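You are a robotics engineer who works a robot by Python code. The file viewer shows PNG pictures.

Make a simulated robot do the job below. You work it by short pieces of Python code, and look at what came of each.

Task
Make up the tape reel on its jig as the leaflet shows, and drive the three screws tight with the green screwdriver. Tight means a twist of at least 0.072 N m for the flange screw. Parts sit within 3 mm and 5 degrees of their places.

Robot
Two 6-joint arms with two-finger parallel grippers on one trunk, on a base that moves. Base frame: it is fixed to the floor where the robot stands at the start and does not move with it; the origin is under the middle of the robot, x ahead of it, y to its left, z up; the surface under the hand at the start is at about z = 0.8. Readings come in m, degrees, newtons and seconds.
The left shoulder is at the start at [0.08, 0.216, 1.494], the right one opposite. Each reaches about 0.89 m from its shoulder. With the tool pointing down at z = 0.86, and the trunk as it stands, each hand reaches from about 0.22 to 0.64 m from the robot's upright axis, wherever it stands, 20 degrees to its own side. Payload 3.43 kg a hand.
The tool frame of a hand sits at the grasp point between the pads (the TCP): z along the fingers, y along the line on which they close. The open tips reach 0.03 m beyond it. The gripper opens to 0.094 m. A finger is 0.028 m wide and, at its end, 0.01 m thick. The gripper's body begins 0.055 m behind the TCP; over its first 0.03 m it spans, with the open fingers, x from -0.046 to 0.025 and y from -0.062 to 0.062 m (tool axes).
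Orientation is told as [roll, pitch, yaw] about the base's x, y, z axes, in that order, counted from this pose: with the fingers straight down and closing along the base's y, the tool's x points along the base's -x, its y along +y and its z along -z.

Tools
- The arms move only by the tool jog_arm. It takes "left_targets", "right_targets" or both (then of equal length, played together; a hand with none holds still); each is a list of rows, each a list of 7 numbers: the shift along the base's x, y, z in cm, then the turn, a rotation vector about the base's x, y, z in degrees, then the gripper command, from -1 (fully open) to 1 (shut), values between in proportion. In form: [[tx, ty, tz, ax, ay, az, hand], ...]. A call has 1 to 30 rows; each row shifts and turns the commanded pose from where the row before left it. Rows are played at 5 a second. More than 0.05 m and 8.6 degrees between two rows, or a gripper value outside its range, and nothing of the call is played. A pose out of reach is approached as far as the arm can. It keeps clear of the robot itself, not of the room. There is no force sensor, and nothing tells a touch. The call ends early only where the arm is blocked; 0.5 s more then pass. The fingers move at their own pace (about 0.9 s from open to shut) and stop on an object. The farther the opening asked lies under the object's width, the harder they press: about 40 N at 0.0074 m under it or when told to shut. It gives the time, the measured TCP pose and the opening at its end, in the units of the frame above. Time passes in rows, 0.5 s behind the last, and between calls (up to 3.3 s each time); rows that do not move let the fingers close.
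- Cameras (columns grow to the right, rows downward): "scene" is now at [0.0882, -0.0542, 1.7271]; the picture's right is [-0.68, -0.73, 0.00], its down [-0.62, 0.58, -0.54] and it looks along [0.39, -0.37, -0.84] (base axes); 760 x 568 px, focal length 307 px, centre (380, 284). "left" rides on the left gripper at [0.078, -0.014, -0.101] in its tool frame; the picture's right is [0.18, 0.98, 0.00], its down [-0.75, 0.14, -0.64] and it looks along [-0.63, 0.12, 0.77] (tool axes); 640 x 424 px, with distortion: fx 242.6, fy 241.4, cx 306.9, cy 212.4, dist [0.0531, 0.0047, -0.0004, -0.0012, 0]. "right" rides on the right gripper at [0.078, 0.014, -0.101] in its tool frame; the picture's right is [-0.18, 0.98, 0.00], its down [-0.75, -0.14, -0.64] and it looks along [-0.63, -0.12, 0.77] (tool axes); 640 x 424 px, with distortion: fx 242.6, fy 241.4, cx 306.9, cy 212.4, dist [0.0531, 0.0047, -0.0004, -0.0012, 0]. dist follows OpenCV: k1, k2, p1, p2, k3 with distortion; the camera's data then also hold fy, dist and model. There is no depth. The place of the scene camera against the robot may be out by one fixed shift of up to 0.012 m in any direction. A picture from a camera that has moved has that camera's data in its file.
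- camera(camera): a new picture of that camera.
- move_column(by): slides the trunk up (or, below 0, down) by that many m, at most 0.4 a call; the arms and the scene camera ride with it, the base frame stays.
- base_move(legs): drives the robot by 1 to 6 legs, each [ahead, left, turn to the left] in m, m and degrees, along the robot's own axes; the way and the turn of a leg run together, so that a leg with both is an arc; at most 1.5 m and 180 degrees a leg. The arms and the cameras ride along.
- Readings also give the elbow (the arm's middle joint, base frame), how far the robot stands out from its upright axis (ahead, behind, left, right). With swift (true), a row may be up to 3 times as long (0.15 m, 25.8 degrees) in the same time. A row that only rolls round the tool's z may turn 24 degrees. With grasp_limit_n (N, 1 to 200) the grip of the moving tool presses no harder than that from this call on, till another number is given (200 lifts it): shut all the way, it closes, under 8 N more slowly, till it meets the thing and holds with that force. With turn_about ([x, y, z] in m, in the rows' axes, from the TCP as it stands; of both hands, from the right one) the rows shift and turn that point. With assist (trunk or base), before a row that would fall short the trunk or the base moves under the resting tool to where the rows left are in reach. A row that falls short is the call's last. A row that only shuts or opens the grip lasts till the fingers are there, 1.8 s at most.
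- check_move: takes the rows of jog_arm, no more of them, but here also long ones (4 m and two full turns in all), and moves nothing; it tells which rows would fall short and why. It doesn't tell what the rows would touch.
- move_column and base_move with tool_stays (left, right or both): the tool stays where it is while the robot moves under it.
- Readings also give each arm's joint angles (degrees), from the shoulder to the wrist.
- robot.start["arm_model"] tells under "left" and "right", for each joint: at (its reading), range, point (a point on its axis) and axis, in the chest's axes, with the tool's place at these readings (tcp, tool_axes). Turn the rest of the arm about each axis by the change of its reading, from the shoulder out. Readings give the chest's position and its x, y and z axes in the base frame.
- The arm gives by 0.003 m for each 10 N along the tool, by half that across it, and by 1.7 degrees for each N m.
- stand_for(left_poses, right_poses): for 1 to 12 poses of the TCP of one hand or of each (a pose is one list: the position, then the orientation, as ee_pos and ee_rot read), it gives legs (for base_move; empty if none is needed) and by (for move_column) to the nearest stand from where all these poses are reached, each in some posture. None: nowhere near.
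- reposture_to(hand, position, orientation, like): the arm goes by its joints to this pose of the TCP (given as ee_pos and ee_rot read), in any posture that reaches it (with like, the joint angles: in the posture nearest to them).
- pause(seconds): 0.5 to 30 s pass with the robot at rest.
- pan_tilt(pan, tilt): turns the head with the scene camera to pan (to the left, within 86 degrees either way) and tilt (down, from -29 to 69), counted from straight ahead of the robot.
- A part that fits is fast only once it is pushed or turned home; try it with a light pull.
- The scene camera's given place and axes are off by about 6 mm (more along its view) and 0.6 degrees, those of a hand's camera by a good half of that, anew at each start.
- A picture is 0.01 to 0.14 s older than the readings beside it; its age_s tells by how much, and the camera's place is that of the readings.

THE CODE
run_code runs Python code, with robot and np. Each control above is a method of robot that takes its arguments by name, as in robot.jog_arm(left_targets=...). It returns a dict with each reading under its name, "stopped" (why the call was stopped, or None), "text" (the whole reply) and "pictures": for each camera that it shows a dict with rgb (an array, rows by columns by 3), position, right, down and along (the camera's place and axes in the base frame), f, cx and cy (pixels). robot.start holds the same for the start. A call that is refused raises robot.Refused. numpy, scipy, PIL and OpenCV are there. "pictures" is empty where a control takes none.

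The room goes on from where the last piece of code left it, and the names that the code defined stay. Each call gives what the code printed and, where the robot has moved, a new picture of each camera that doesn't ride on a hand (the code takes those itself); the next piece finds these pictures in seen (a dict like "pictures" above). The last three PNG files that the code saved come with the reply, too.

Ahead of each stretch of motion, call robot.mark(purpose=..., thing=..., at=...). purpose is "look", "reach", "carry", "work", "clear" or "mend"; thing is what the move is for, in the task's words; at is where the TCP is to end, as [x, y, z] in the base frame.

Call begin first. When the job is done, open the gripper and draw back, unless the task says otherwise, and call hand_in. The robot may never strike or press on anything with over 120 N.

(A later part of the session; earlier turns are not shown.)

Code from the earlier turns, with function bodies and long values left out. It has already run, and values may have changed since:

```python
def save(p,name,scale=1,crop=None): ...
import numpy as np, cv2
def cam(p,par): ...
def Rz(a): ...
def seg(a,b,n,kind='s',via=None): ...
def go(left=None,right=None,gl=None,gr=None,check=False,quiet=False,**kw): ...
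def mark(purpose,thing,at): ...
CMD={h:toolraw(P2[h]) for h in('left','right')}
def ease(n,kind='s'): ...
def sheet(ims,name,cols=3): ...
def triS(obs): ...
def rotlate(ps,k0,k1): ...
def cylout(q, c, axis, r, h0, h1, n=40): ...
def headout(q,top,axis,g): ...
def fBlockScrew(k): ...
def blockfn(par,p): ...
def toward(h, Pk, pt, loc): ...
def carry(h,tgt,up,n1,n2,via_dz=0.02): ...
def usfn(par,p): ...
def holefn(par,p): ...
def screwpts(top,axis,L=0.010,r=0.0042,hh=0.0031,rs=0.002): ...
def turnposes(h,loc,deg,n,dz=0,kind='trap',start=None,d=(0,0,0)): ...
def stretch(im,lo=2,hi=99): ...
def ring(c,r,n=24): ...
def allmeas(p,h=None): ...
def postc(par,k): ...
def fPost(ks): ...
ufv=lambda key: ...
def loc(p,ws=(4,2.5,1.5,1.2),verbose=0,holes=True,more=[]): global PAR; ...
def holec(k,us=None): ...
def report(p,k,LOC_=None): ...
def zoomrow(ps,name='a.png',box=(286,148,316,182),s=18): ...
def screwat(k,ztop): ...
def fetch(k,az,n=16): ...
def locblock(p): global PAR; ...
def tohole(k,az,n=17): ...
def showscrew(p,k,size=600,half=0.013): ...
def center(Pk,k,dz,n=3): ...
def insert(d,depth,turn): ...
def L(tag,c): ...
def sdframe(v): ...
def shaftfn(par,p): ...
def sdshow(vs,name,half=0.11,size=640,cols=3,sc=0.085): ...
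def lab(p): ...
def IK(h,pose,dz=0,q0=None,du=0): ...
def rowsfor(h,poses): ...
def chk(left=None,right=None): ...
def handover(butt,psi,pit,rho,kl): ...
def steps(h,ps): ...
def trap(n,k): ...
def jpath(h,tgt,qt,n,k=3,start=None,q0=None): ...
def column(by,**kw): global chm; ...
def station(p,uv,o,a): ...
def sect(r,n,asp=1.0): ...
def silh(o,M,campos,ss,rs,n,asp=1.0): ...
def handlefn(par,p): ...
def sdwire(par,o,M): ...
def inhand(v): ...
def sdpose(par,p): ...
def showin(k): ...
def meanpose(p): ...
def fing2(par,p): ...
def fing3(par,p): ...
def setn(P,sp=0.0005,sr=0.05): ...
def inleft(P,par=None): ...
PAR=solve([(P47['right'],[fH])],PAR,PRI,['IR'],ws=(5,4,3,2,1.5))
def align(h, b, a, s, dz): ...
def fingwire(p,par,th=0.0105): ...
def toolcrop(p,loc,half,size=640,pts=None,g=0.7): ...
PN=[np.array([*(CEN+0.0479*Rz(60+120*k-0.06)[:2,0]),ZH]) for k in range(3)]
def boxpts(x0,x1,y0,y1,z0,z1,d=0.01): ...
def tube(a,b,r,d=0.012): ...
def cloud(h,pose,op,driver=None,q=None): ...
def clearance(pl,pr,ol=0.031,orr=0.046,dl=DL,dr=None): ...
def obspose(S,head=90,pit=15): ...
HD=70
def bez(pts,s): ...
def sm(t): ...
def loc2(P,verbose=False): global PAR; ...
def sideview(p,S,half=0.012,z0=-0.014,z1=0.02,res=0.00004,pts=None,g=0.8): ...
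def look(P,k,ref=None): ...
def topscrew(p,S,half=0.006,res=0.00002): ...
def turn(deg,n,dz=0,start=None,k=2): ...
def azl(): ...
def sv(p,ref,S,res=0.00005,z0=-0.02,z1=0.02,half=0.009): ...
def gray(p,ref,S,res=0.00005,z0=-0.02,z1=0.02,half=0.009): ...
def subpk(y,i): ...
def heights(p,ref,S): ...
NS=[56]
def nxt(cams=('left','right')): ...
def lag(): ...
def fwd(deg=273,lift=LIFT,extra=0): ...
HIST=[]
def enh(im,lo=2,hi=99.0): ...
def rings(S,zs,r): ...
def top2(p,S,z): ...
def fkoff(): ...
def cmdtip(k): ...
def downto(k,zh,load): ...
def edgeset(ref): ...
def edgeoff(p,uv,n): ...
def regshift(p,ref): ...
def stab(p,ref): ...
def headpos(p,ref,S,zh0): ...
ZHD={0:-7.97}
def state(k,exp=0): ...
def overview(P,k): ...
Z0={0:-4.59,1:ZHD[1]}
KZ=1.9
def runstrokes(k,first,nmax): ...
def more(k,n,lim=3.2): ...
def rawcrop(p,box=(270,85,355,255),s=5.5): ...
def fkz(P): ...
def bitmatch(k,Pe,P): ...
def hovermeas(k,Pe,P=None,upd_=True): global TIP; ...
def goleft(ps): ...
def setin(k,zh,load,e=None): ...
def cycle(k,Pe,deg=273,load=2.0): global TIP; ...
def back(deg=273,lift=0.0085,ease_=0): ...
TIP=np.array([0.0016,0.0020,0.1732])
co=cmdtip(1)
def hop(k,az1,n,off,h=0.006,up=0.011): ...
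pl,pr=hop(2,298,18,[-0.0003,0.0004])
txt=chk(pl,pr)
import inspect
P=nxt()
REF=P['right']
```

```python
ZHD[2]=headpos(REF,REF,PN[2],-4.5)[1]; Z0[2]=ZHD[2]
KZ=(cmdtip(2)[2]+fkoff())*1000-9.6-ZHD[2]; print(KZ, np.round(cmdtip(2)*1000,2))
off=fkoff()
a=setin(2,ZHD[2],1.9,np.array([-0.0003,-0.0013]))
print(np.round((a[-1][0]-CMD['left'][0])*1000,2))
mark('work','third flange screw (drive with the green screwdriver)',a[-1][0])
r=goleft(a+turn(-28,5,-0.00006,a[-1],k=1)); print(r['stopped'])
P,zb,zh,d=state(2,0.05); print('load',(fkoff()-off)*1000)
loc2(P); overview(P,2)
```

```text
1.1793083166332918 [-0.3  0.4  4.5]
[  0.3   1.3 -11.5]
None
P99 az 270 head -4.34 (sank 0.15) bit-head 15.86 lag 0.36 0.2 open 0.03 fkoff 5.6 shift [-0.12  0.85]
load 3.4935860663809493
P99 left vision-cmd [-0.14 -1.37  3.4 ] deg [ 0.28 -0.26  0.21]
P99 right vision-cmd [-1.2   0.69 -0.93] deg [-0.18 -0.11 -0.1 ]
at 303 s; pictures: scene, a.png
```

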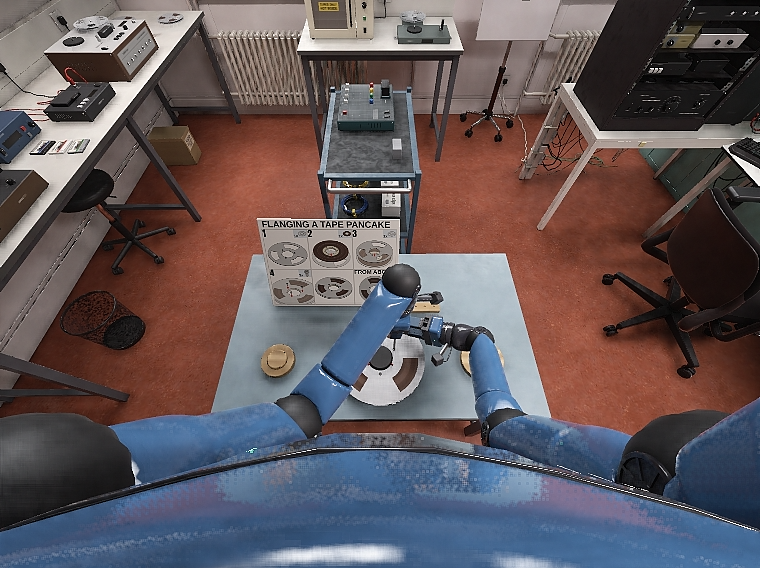

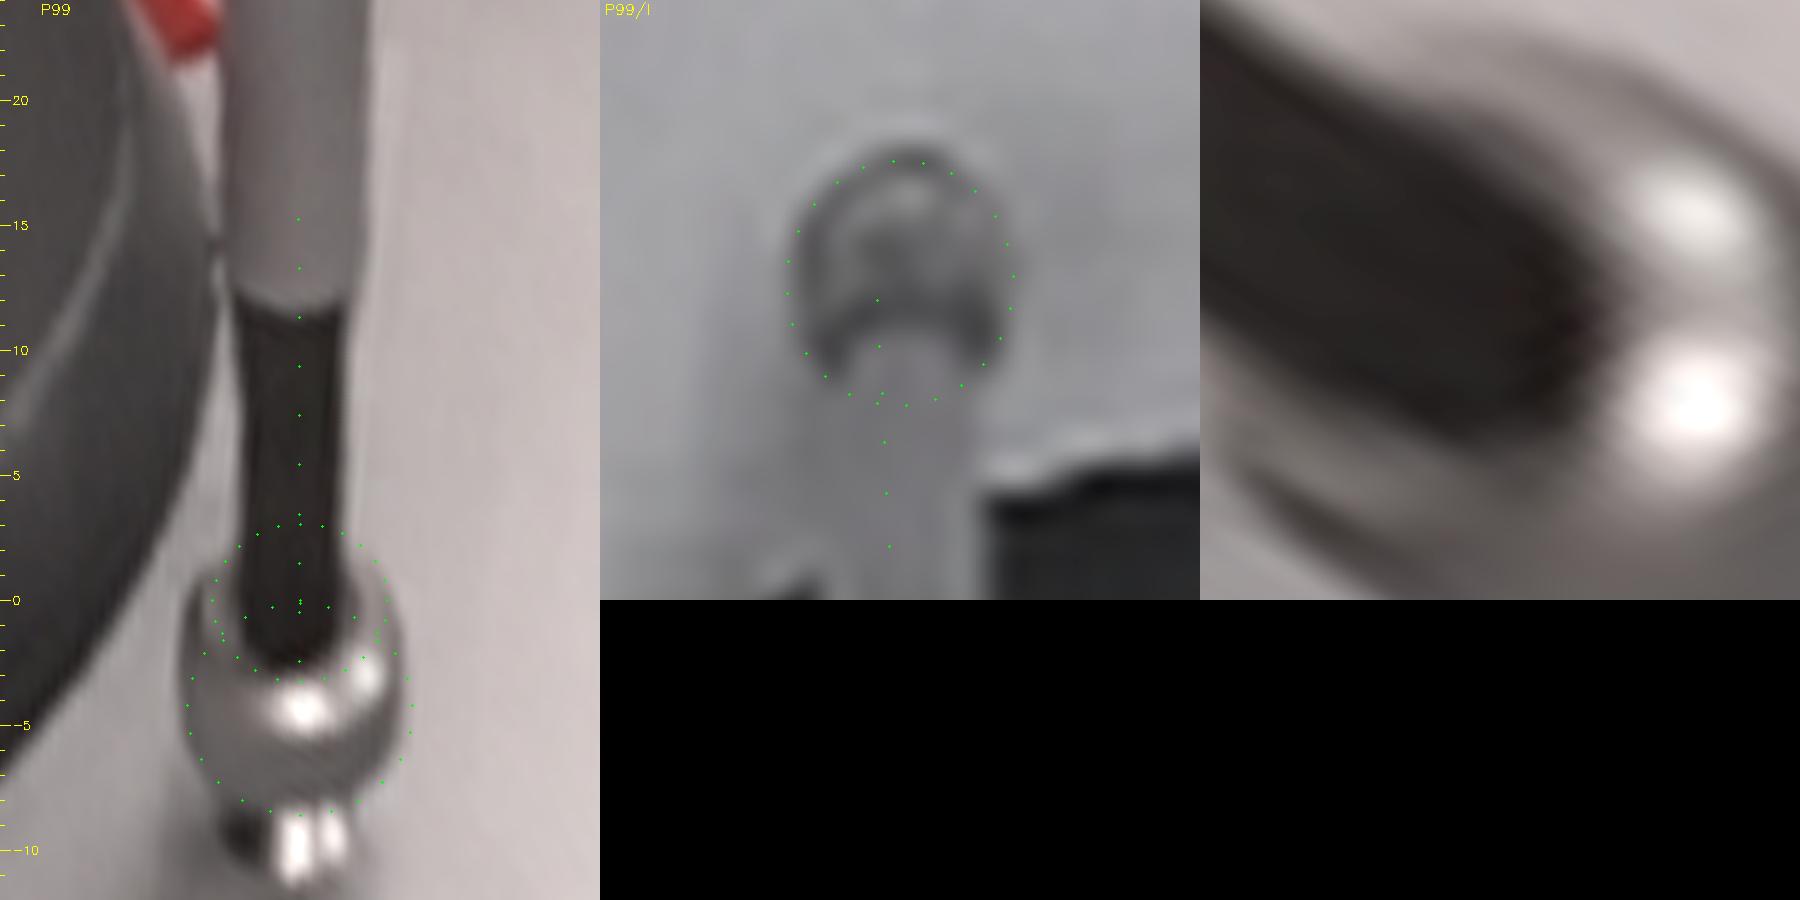

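```python
print([(h[0],h[1],round(float(h[2]-h[3]),2),float(h[3])) for h in HIST])
r=goleft(turn(-45,7,0.0006,k=1)); print(r['stopped'])
P,zb,zh,d=state(2,0.05); print('load',(fkoff()-off)*1000)
sheet([sv(P98['right'],REF,PN[2]),sv(P99['st'],REF,PN[2]),sv(P['st'],REF,PN[2])],'a.png',3)
```

```text
[(0, 'P57', 14.42, -5.72), (0, 'P58', 14.52, -6.3), (0, 'P59', 14.63, -7.08), (0, 'P60', 15.56, -7.21), (0, 'P62', 14.54, -7.24), (0, 'P63', 14.65, -8.02), (0, 'P65', 14.54, -7.98), (0, 'P66', 14.56, -8.19), (0, 'P67', 14.61, -8.39), (0, 'P68', 14.43, -8.55), (0, 'P69', 14.31, -8.66), (0, 'P70', 14.42, -8.69), (0, 'P71', 14.53, -8.7), (0, 'P72', 14.45, -8.66), (0, 'P73', 14.52, -8.61), (0, 'P75', 14.57, -8.51), (0, 'P76', 16.75, -8.6), (1, 'P78', 14.42, -4.36), (1, 'P79', 14.55, -4.89), (1, 'P80', 14.65, -5.47), (1, 'P81', 14.63, -5.92), (1, 'P82', 6.43, -6.48), (1, 'P84', 14.24, -6.72), (1, 'P85', 14.53, -7.1), (1, 'P87', 14.65, -7.67), (1, 'P89', 14.37, -8.01), (1, 'P90', 14.79, -8.2), (1, 'P92', 14.88, -8.18), (1, 'P93', 14.79, -8.2), (1, 'P94', 14.73, -8.23), (1, 'P95', 14.64, -8.21), (1, 'P96', 19.36, -8.39), (2, 'P99', 15.86, -4.34)]
None
P100 az 225 head -4.43 (sank 0.09) bit-head 15.65 lag 0.6 0.6 open 0.03 fkoff 4.4 shift [-0.17  0.52]
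load 2.344782398767231
at 305 s; pictures: scene, a.png
```

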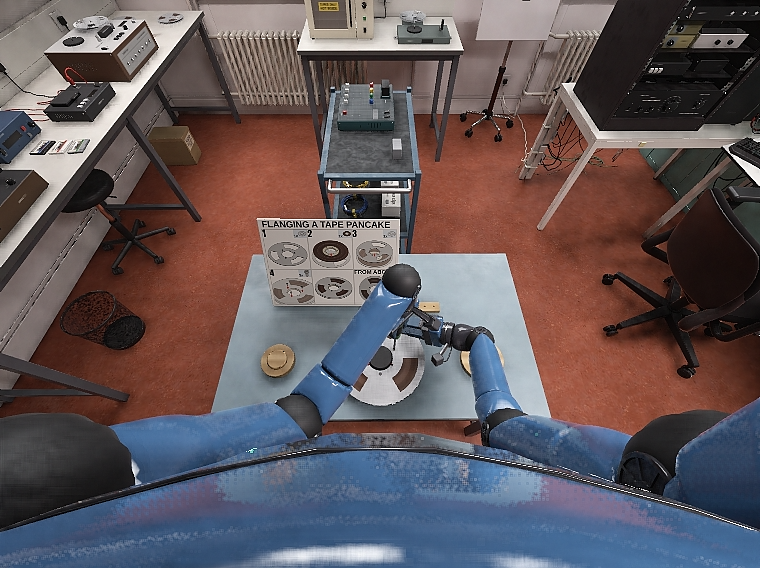

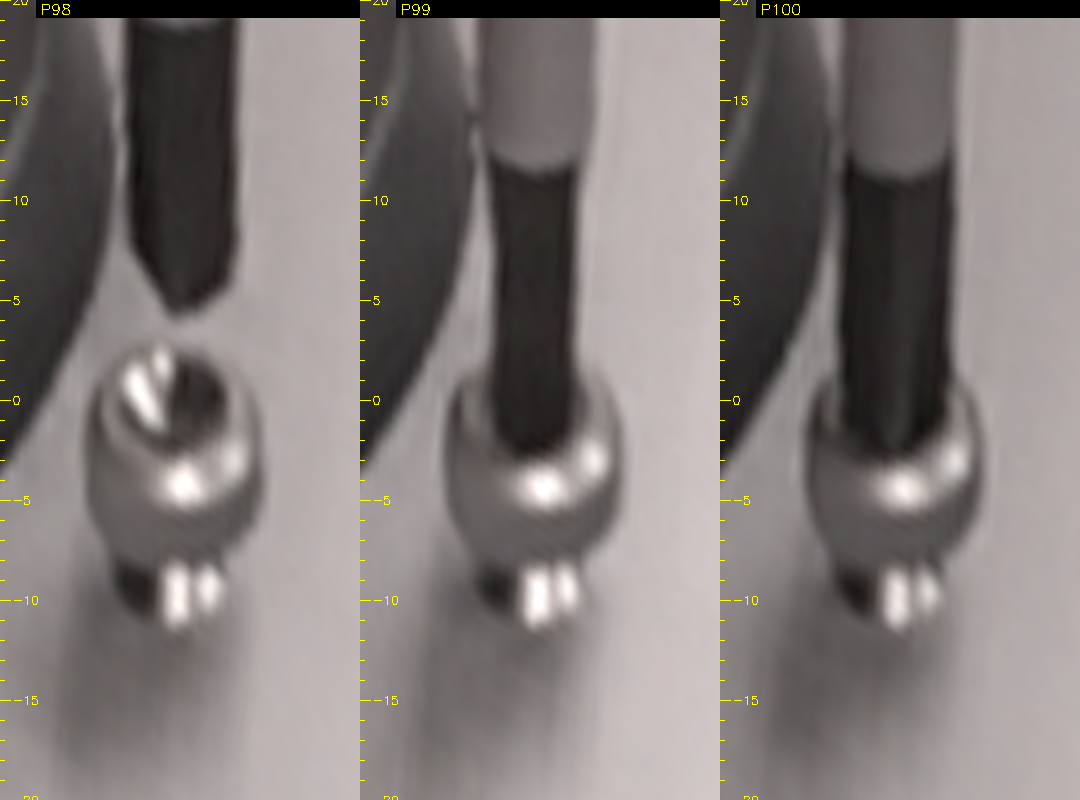

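```python
def azof(P):
    M=P['right']['cmd']['left'][1]; return np.degrees(np.arctan2(M[1,0],M[0,0]))%360
ims=[]
for i in range(50,101):
    Q=globals().get('P%d'%i)
    if Q is None or 'right' not in Q: continue
    c=Q['right']['cmd']['left']; tip=c[0]+c[1]@TIP
    k=int(np.argmin([np.linalg.norm(tip[:2]-p[:2]) for p in PN]))
    try: q=cam(Q['right'],PAR)
    except Exception as e: print(i,'nocam'); continue
    d=PN[k]-q['position']
    print(i,k,'az %.0f'%azof(Q),'tipz %.1f'%((tip[2]-PN[k][2])*1000),'view az %.0f el %.0f dist %.0f'%(np.degrees(np.arctan2(d[1],d[0])),np.degrees(np.arctan2(-d[2],np.hypot(d[0],d[1]))),np.linalg.norm(d)*1000))
```

```text
51 2 az 351 tipz 321.3 view az -13 el 80 dist 442
52 0 az 300 tipz 3.8 view az 60 el 42 dist 151
53 0 az 300 tipz -4.8 view az 60 el 42 dist 152
54 0 az 210 tipz -6.8 view az 60 el 42 dist 151
55 0 az 30 tipz -8.4 view az 60 el 42 dist 152
56 0 az 303 tipz -0.7 view az 60 el 42 dist 152
57 0 az 30 tipz -8.9 view az 60 el 42 dist 151
58 0 az 30 tipz -9.4 view az 60 el 42 dist 151
59 0 az 30 tipz -10.0 view az 60 el 42 dist 151
60 0 az 30 tipz -10.5 view az 60 el 42 dist 152
61 0 az 303 tipz -1.7 view az 60 el 42 dist 151
62 0 az 238 tipz -14.4 view az 60 el 42 dist 151
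63 0 az 355 tipz -15.0 view az 60 el 42 dist 151
64 0 az 268 tipz -6.2 view az 60 el 42 dist 151
65 0 az 175 tipz -17.5 view az 60 el 42 dist 152
66 0 az 85 tipz -17.7 view az 60 el 42 dist 152
67 0 az 355 tipz -17.9 view az 60 el 42 dist 152
68 0 az 190 tipz -18.2 view az 60 el 42 dist 152
69 0 az 125 tipz -18.3 view az 60 el 42 dist 152
70 0 az 60 tipz -18.5 view az 60 el 42 dist 152
71 0 az 45 tipz -18.5 view az 60 el 42 dist 152
72 0 az 30 tipz -18.5 view az 60 el 42 dist 152
73 0 az 15 tipz -18.5 view az 60 el 42 dist 152
74 0 az 15 tipz -6.0 view az 60 el 42 dist 151
75 0 az 18 tipz -16.5 view az 60 el 42 dist 152
76 0 az 18 tipz -11.0 view az 61 el 42 dist 152
77 1 az 255 tipz 5.5 view az 61 el 42 dist 152
78 1 az 276 tipz -8.8 view az 60 el 42 dist 152
79 1 az 338 tipz -9.5 view az 60 el 42 dist 152
80 1 az 338 tipz -9.9 view az 60 el 42 dist 152
81 1 az 338 tipz -10.1 view az 60 el 42 dist 152
82 1 az 338 tipz -10.3 view az 60 el 42 dist 152
83 1 az 251 tipz -0.8 view az 60 el 42 dist 151
84 1 az 158 tipz -9.4 view az 60 el 41 dist 151
85 1 az 338 tipz -9.8 view az 60 el 41 dist 151
86 1 az 251 tipz -1.3 view az 60 el 42 dist 151
87 1 az 338 tipz -11.0 view az 60 el 41 dist 151
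88 1 az 251 tipz -2.5 view az 60 el 42 dist 151
89 1 az 68 tipz -11.4 view az 60 el 41 dist 151
90 1 az 338 tipz -11.6 view az 60 el 41 dist 151
91 1 az 251 tipz -3.1 view az 60 el 42 dist 151
92 1 az 226 tipz -11.3 view az 60 el 41 dist 151
93 1 az 206 tipz -11.3 view az 60 el 41 dist 151
94 1 az 186 tipz -11.3 view az 60 el 41 dist 151
95 1 az 166 tipz -11.3 view az 60 el 41 dist 151
96 1 az 170 tipz -6.3 view az 60 el 41 dist 151
97 2 az 298 tipz 4.5 view az 60 el 42 dist 151
98 2 az 298 tipz 4.5 view az 60 el 42 dist 151
99 2 az 270 tipz -7.1 view az 60 el 42 dist 151
100 2 az 225 tipz -6.5 view az 60 el 42 dist 151
at 305 s; pictures: none, as the robot has not moved
```

```python
ims=[]
for i,k,dz,lab in [(52,0,0,'first s1'),(56,0,-0.7,'end30'),(61,0,-2.7,'end30?'),(64,0,-3.4,'end355'),(77,1,0,'first s2'),(83,1,-2.1,'end338?'),(86,1,-2.8,'end338'),(88,1,-3.3,'end338'),(91,1,-3.9,'end338'),(98,2,0,'first s3')]:
    Q=globals()['P%d'%i]
    im=sideview(Q['right'],PN[k]+[0,0,dz/1000],half=0.007,z0=-0.007,z1=0.007,res=0.00004)
    im=(255*(im/255.)**0.6).astype(np.uint8); cv2.putText(im,lab,(120,340),0,0.7,(0,255,0),2); ims.append(im)
sheet(ims,'a.png',5)
```

```text
at 305 s; pictures: a.png
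```

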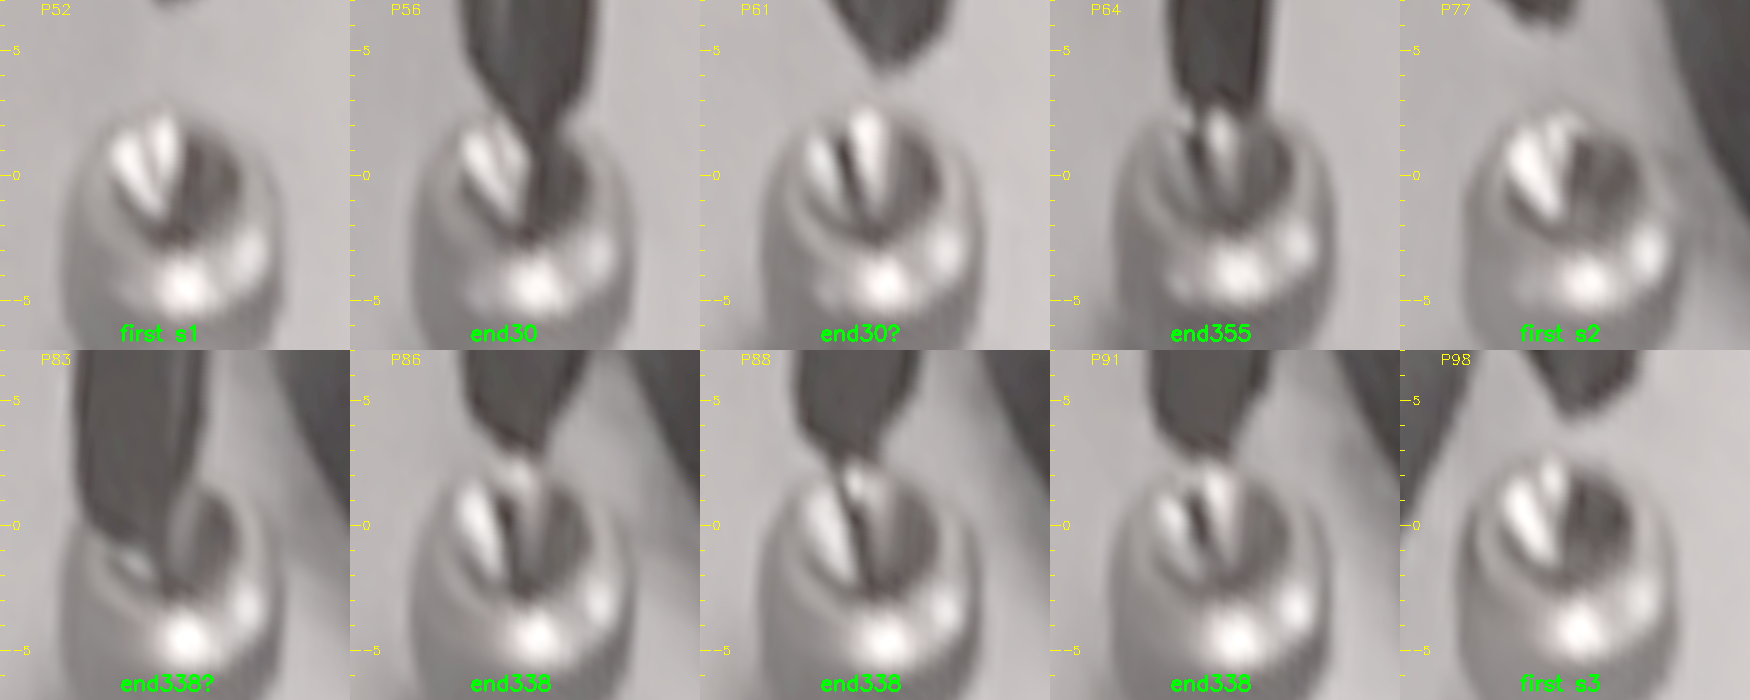

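```python
r=goleft(turn(-247,15,-0.00055,k=2)); print(r['stopped'])
P,zb,zh,d=state(2,0.4); print('load',(fkoff()-off)*1000)
sheet([sv(P98['right'],REF,PN[2]),sv(P100['st'],REF,PN[2]),sv(P['st'],REF,PN[2])],'a.png',3)
```

```text
None
P101 az 338 head -4.79 (sank 0.36) bit-head 14.86 lag 0.13 0.3 open 0.03 fkoff 4.2 shift [-0.01  0.52]
load 2.087633440808645
at 309 s; pictures: scene, a.png
```

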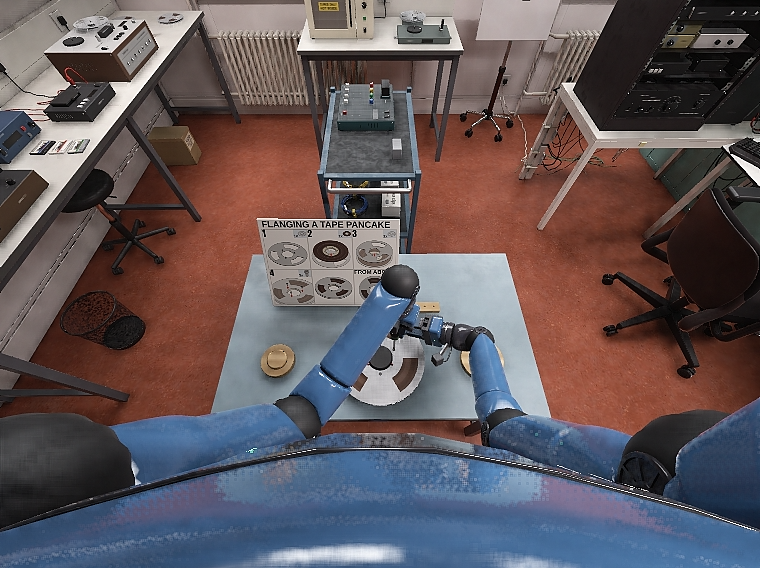

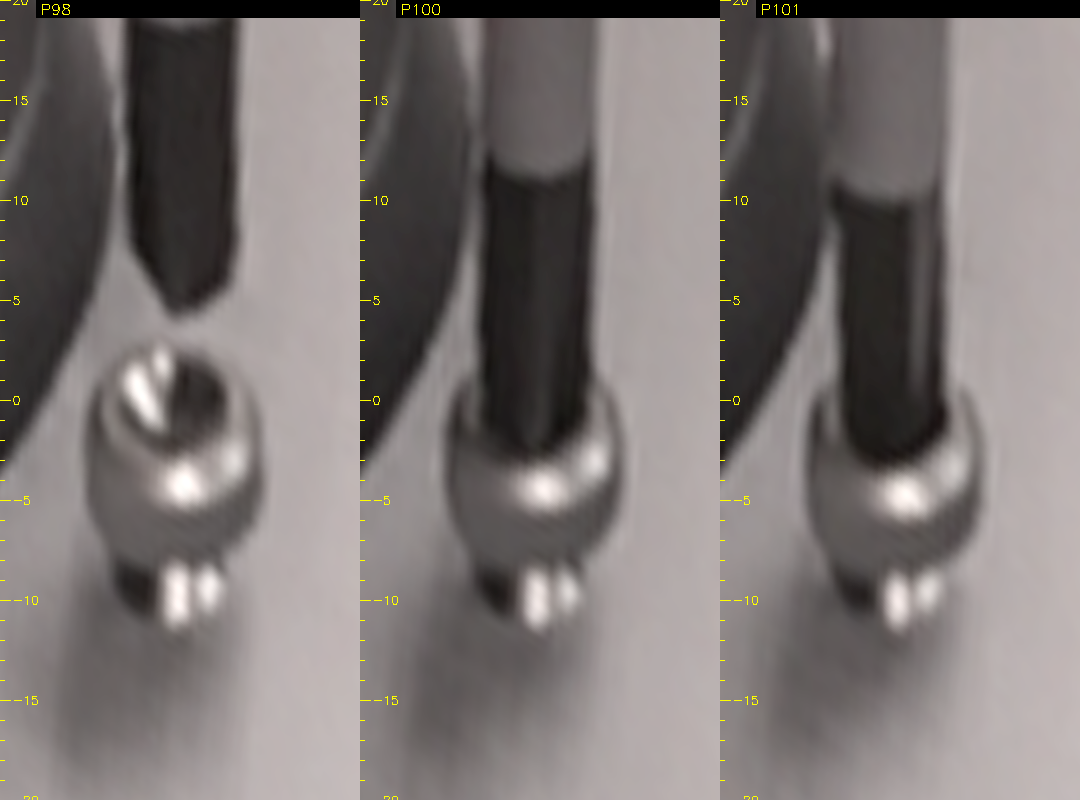

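```python
KZ=(cmdtip(2)[2]+fkoff())*1000-zh-0.2; print('KZ',KZ)
Pe=P
Pn=cycle(2,Pe)
print(Pn and Pn['ok'])
if Pn: 
    P=Pn; sheet([sv(Pe['st'],REF,PN[2]),sv(P['hov']['st'],REF,PN[2]),sv(P['st'],REF,PN[2])],'a.png',3)
else:
    Q=globals()['P%d'%NS[0]]; sheet([sv(Pe['st'],REF,PN[2]),sv(Q['st'],REF,PN[2])],'a.png',3)
```

```text
KZ 1.756941757441805
   P102 hover: lat -1.64 along -0.36 (match 0.93, rise 7.4) tip in hand [2.5 2.3]
P103 az 338 head -5.25 (sank 0.46) bit-head 14.65 lag 0.36 0.3 open 0.03 fkoff 5.3 shift [-0.11  1.52]
   unloaded 3.1 load 2.2 total 1.06
True
at 317 s; pictures: scene, a.png
```

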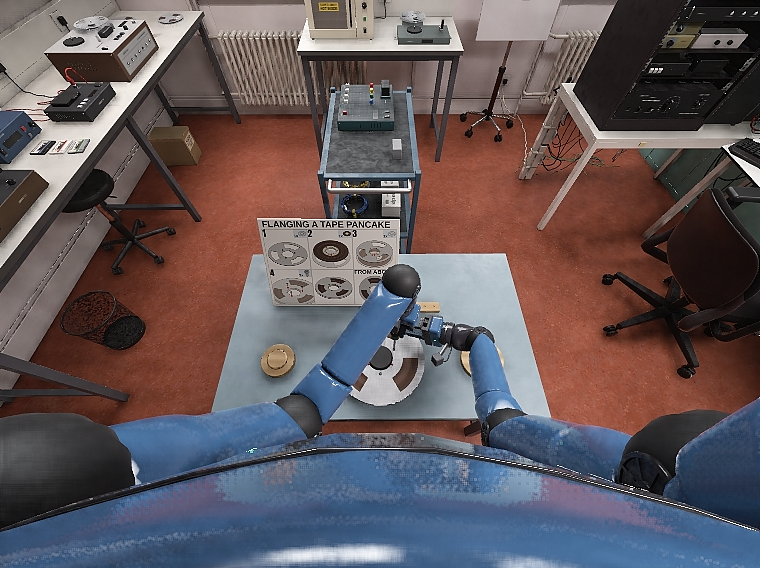

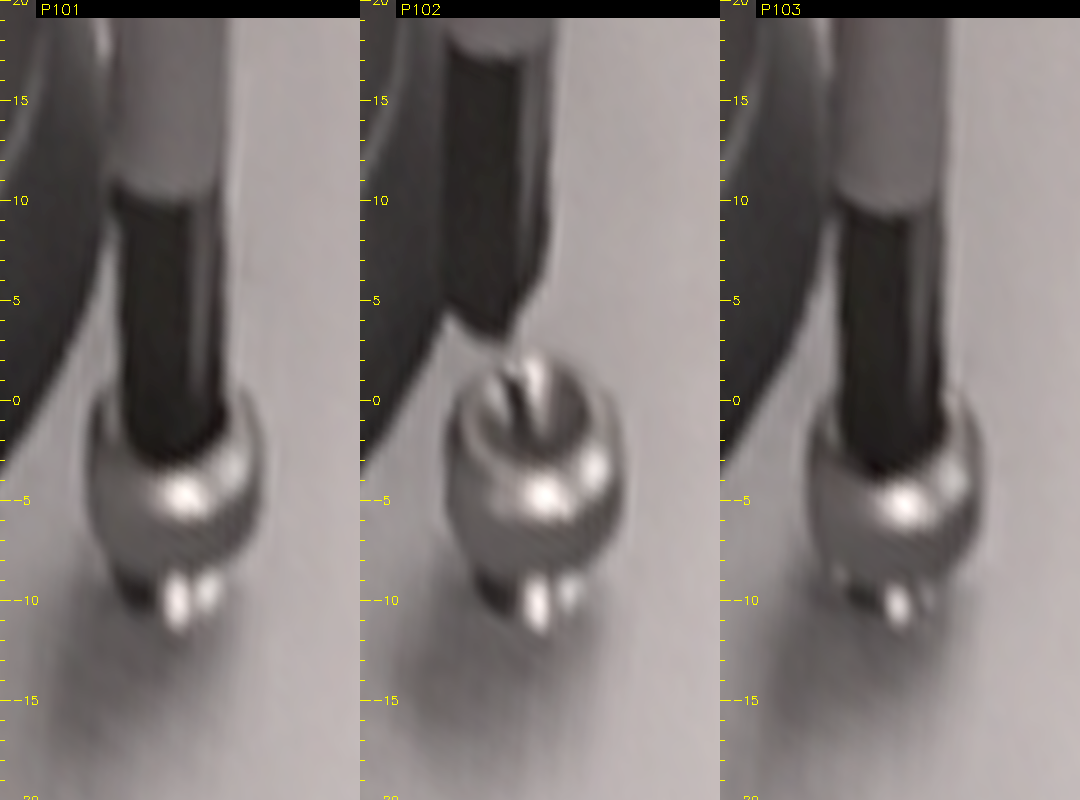

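```python
ims=[]
for it in range(4):
    Pe=P
    Pn=cycle(2,Pe)
    if not Pn:
        Q=globals()['P%d'%NS[0]]; ims.append(sv(Q['st'],REF,PN[2])); break
    P=Pn; ims+= [sv(P['hov']['st'],REF,PN[2]),sv(P['st'],REF,PN[2])]
    if not P['ok'] or Z0[2]-ZHD[2]>3.0: break
sheet(ims,'a.png',4)
```

```text
P104 hover: lat 0.88 along 1.47 (match 0.83, rise 5.0) tip in hand [1.2 1.7]
odd hover
at 320 s; pictures: scene, a.png
```

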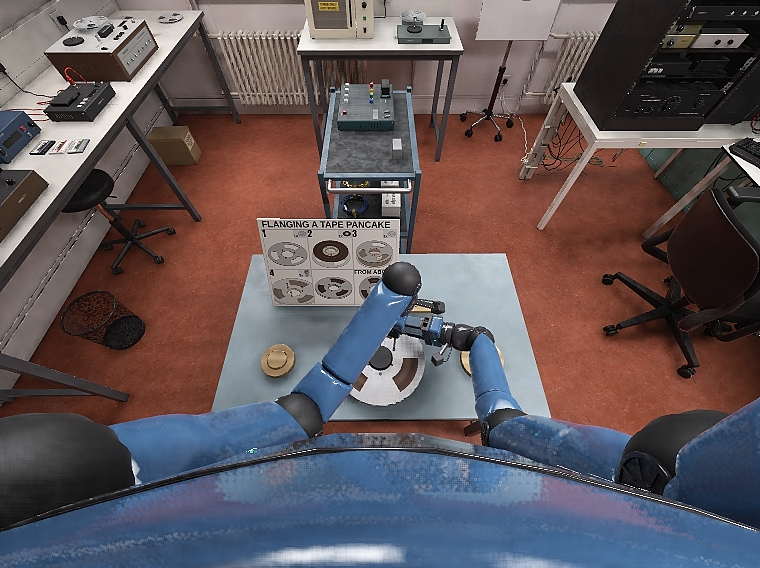

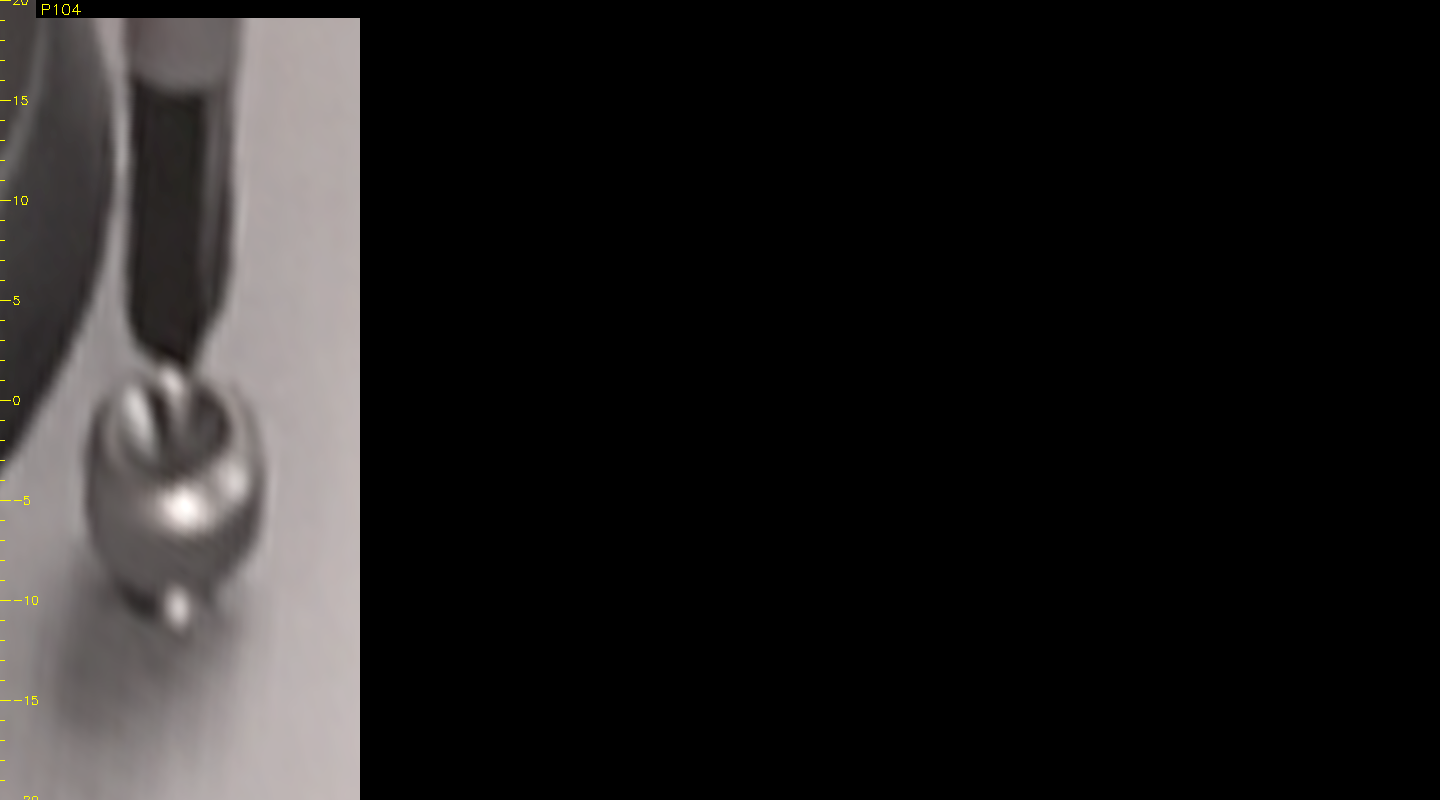

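```python
def drive(k,Pe,Ph=None,deg=273,load=2.0,slow=0):
    global TIP
    off=fkoff()
    e,t,mx,Ph=hovermeas(k,Pe,Ph)
    if mx<0.75 or np.linalg.norm(e)>0.0045: print('odd hover'); return None
    TIP=np.r_[0.8*t[:2],TIP[2]]*[0.6,0.6,1]+TIP*[0.4,0.4,0]
    a=setin(k,ZHD[k],load,e); d1=deg-slow
    b=turn(-d1,int(np.ceil(d1/23.5))+2,-0.0008*d1/360,a[-1],k=2)
    c=turn(-slow,int(round(slow/5)),-0.0008*slow/360,b[-1],k=0) if slow else []
    r=goleft(a+b+c)
    P,zb,zh,d=state(k,0.8*deg/360); print('   unloaded %.1f load %.1f total %.2f'%(off*1000,(fkoff()-off)*1000,Z0[k]-zh))
    P['ok']=not r['stopped'] and 14.0<zb-zh<15.0 and abs(d-0.8*deg/360)<0.27; P['hov']=Ph
    return P
def cycle(k,Pe,deg=273,load=2.0,slow=0,bk=273):
    r=goleft(back(bk,0.0092))
    if r['stopped']: print(r['stopped']); return None
    return drive(k,Pe,None,deg,load,slow)
ims=[]
Pn=drive(2,Pe,P104)
while Pn:
    P=Pn; ims+= [sv(P['hov']['st'],REF,PN[2]),sv(P['st'],REF,PN[2])]
    if not P['ok'] or Z0[2]-ZHD[2]>2.6: break
    Pe=P; Pn=cycle(2,Pe)
if not Pn: Q=globals()['P%d'%NS[0]]; ims.append(sv(Q['st'],REF,PN[2]))
sheet(ims,'a.png',6)
```

```text
P104 hover: lat 0.88 along 1.47 (match 0.83, rise 5.0) tip in hand [1.2 1.7]
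P105 az 338 head -6.14 (sank 0.89) bit-head 14.64 lag -0.09 -0.0 open 0.03 fkoff 3.8 shift [-0.29  0.48]
   unloaded 1.8 load 2.0 total 1.95
at 325 s; pictures: scene
```

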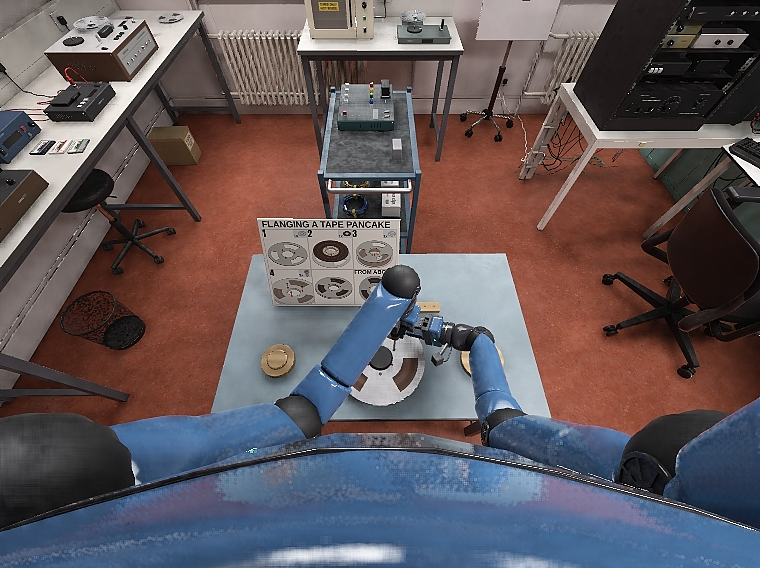

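```python
ims=[sv(P['st'],REF,PN[2])]
for it in range(2):
    Pe=P; Pn=cycle(2,Pe,slow=20 if it==1 else 0)
    if not Pn:
        Q=globals()['P%d'%NS[0]]; ims.append(sv(Q['st'],REF,PN[2])); break
    P=Pn; ims+= [sv(P['hov']['st'],REF,PN[2]),sv(P['st'],REF,PN[2])]
    if not 14.0<HIST[-1][2]-HIST[-1][3]<15.0: break
sheet(ims,'a.png',5)
```

```text
P106 hover: lat -0.40 along -0.80 (match 0.72, rise 7.3) tip in hand [1.5 2.3]
odd hover
at 329 s; pictures: scene, a.png
```

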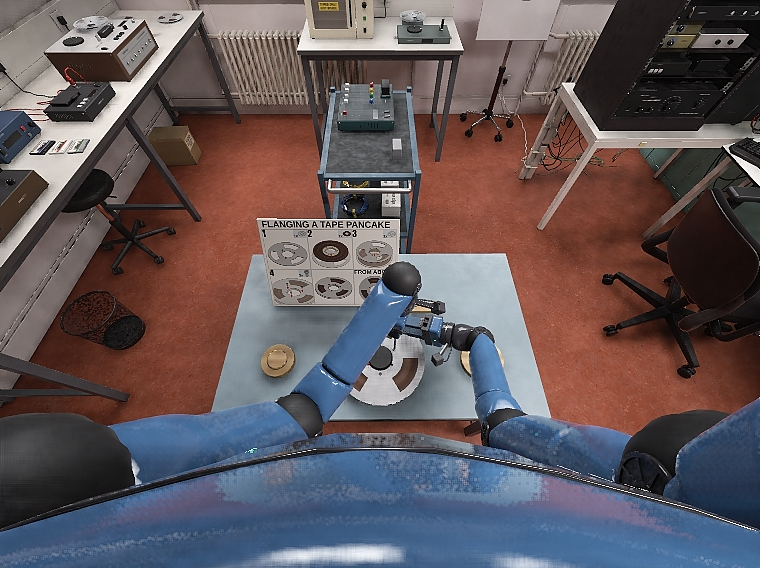

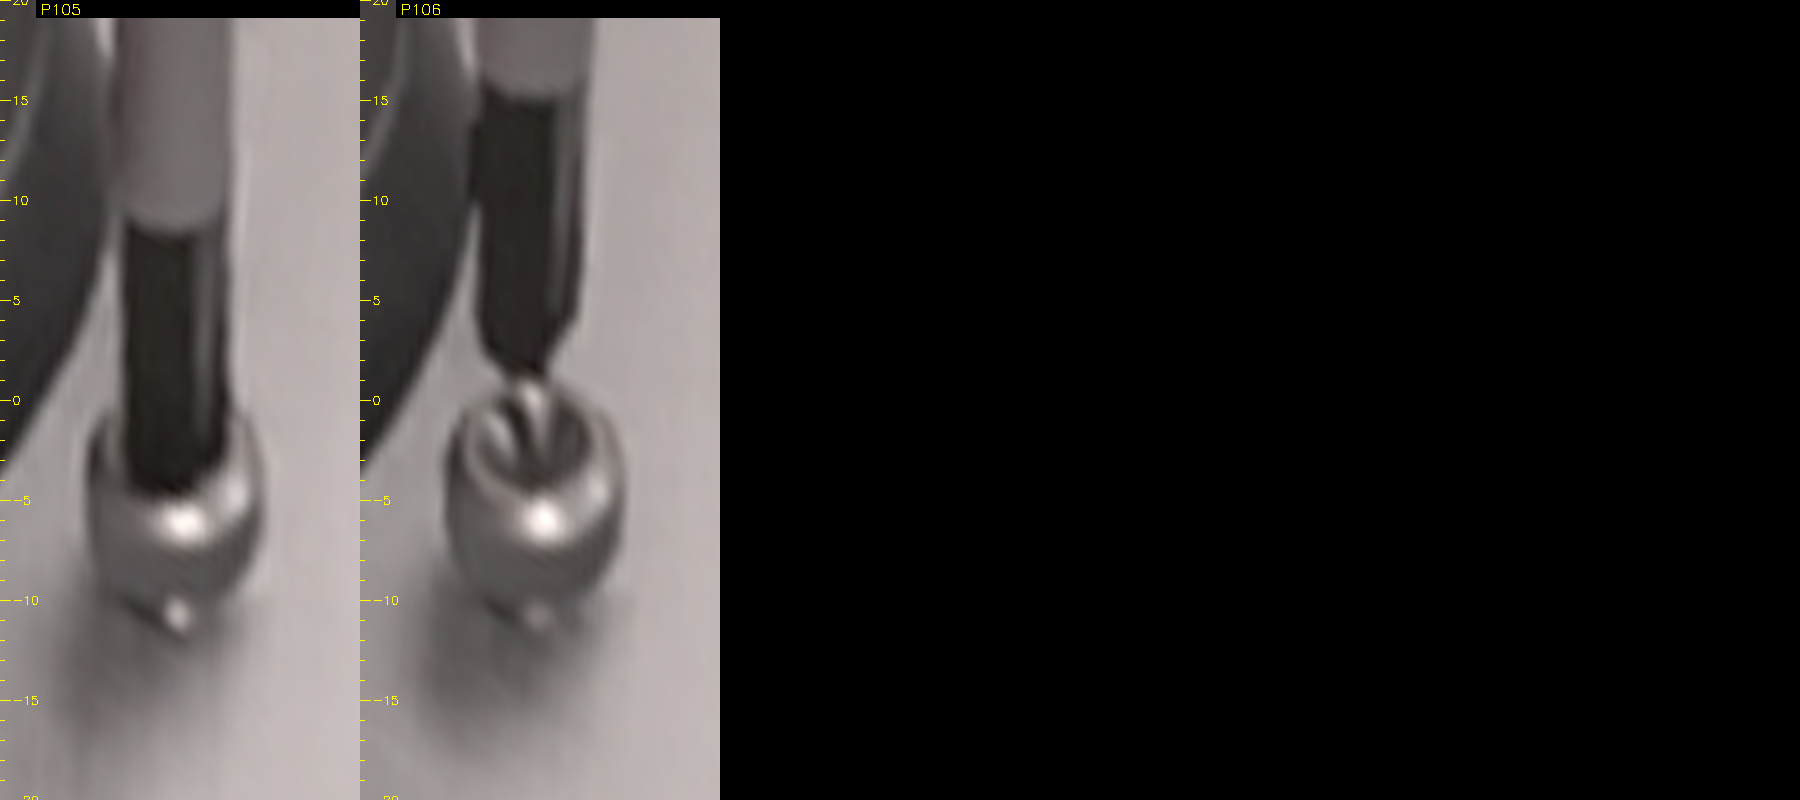

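```python
src=inspect.getsource(drive).replace('mx<0.75','mx<0.55'); exec(src)
ims=[]
for it in range(2):
    Pn=drive(2,Pe,P106) if it==0 else cycle(2,Pe,slow=20)
    if not Pn:
        Q=globals()['P%d'%NS[0]]; ims.append(sv(Q['st'],REF,PN[2])); break
    P=Pn; Pe=P; ims+= [sv(P['hov']['st'],REF,PN[2]),sv(P['st'],REF,PN[2])]
    if not 14.0<HIST[-1][2]-HIST[-1][3]<15.0: break
sheet(ims,'a.png',4)
```

```text
P106 hover: lat -0.40 along -0.80 (match 0.72, rise 7.3) tip in hand [1.5 2.3]
P107 az 338 head -6.65 (sank 0.51) bit-head 14.69 lag 0.24 0.2 open 0.03 fkoff 3.9 shift [-0.29  1.45]
   unloaded 1.9 load 2.0 total 2.46
   P108 hover: lat 1.27 along 0.12 (match 0.86, rise 7.6) tip in hand [2.5 1.9]
P109 az 338 head -7.20 (sank 0.55) bit-head 14.73 lag 0.42 0.3 open 0.0299 fkoff 4.4 shift [-0.05  1.14]
   unloaded 2.3 load 2.1 total 3.01
at 341 s; pictures: scene, a.png
```

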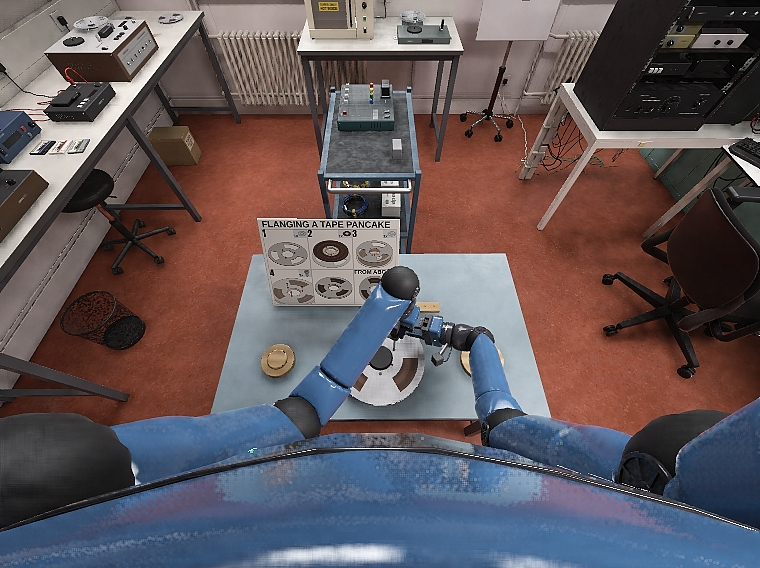

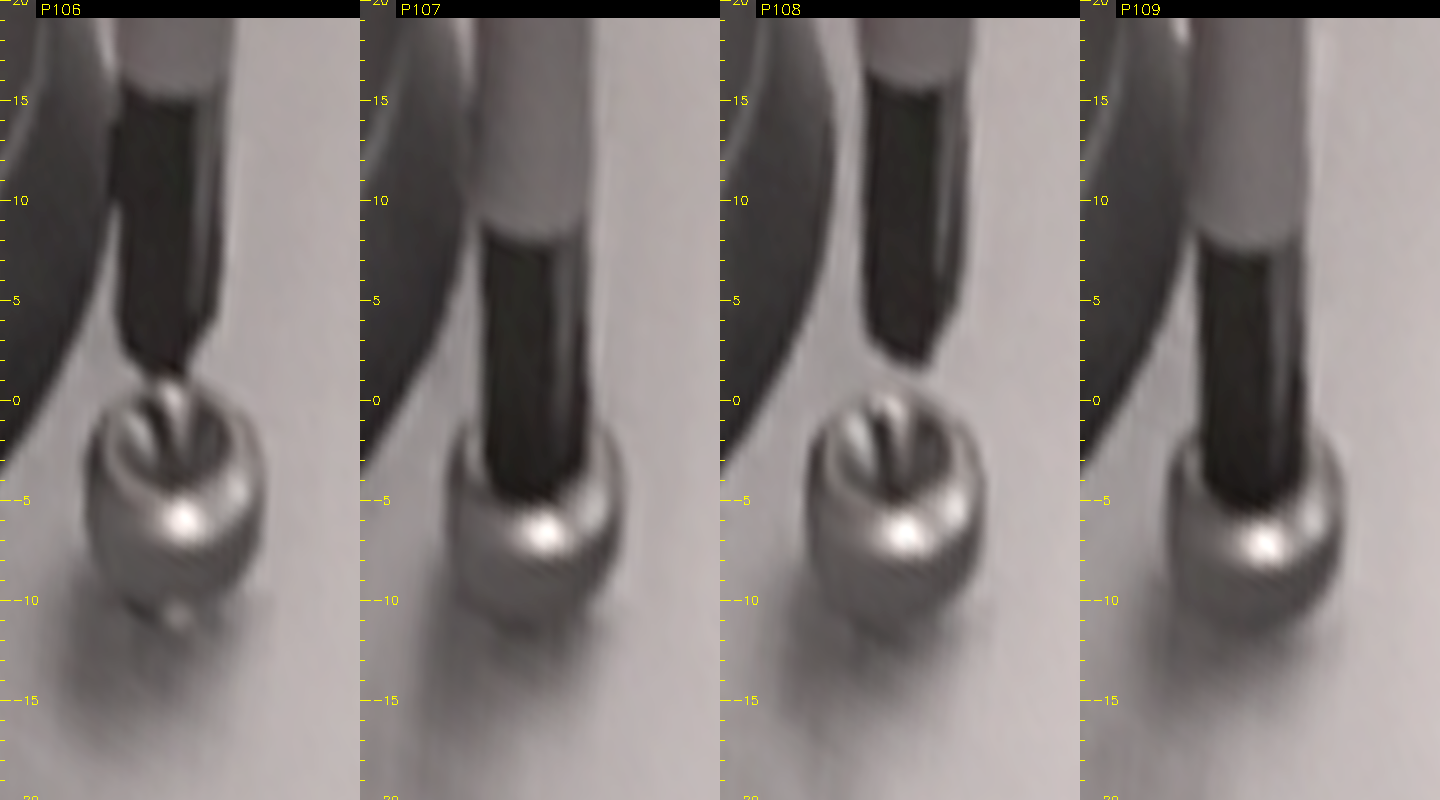

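```python
ims=[]
for it in range(2):
    rest=3.8-(Z0[2]-ZHD[2])
    deg=273 if it==0 else float(np.clip(rest/0.8*360,50,160))
    Pn=cycle(2,Pe,deg=deg,slow=0 if it==0 else 20)
    if not Pn:
        Q=globals()['P%d'%NS[0]]; ims.append(sv(Q['st'],REF,PN[2])); break
    P=Pn; Pe=P; ims+= [sv(P['hov']['st'],REF,PN[2]),sv(P['st'],REF,PN[2])]
    if not 14.0<HIST[-1][2]-HIST[-1][3]<15.0 or lag()[0]>0.9: break
sheet(ims,'a.png',4)
```

```text
P110 hover: lat -0.44 along 0.38 (match 0.79, rise 6.7) tip in hand [2.1 2.1]
P111 az 338 head -7.92 (sank 0.72) bit-head 14.71 lag 0.19 0.2 open 0.0299 fkoff 3.4 shift [-0.22  1.05]
   unloaded 1.8 load 1.6 total 3.73
   P112 hover: lat -0.49 along -0.66 (match 0.75, rise 6.8) tip in hand [1.5 2.7]
P113 az 201 head -7.97 (sank 0.05) bit-head 14.64 lag 0.37 0.3 open 0.0299 fkoff 2.8 shift [-0.02  1.13]
   unloaded 1.1 load 1.7 total 3.78
at 356 s; pictures: scene, a.png
```

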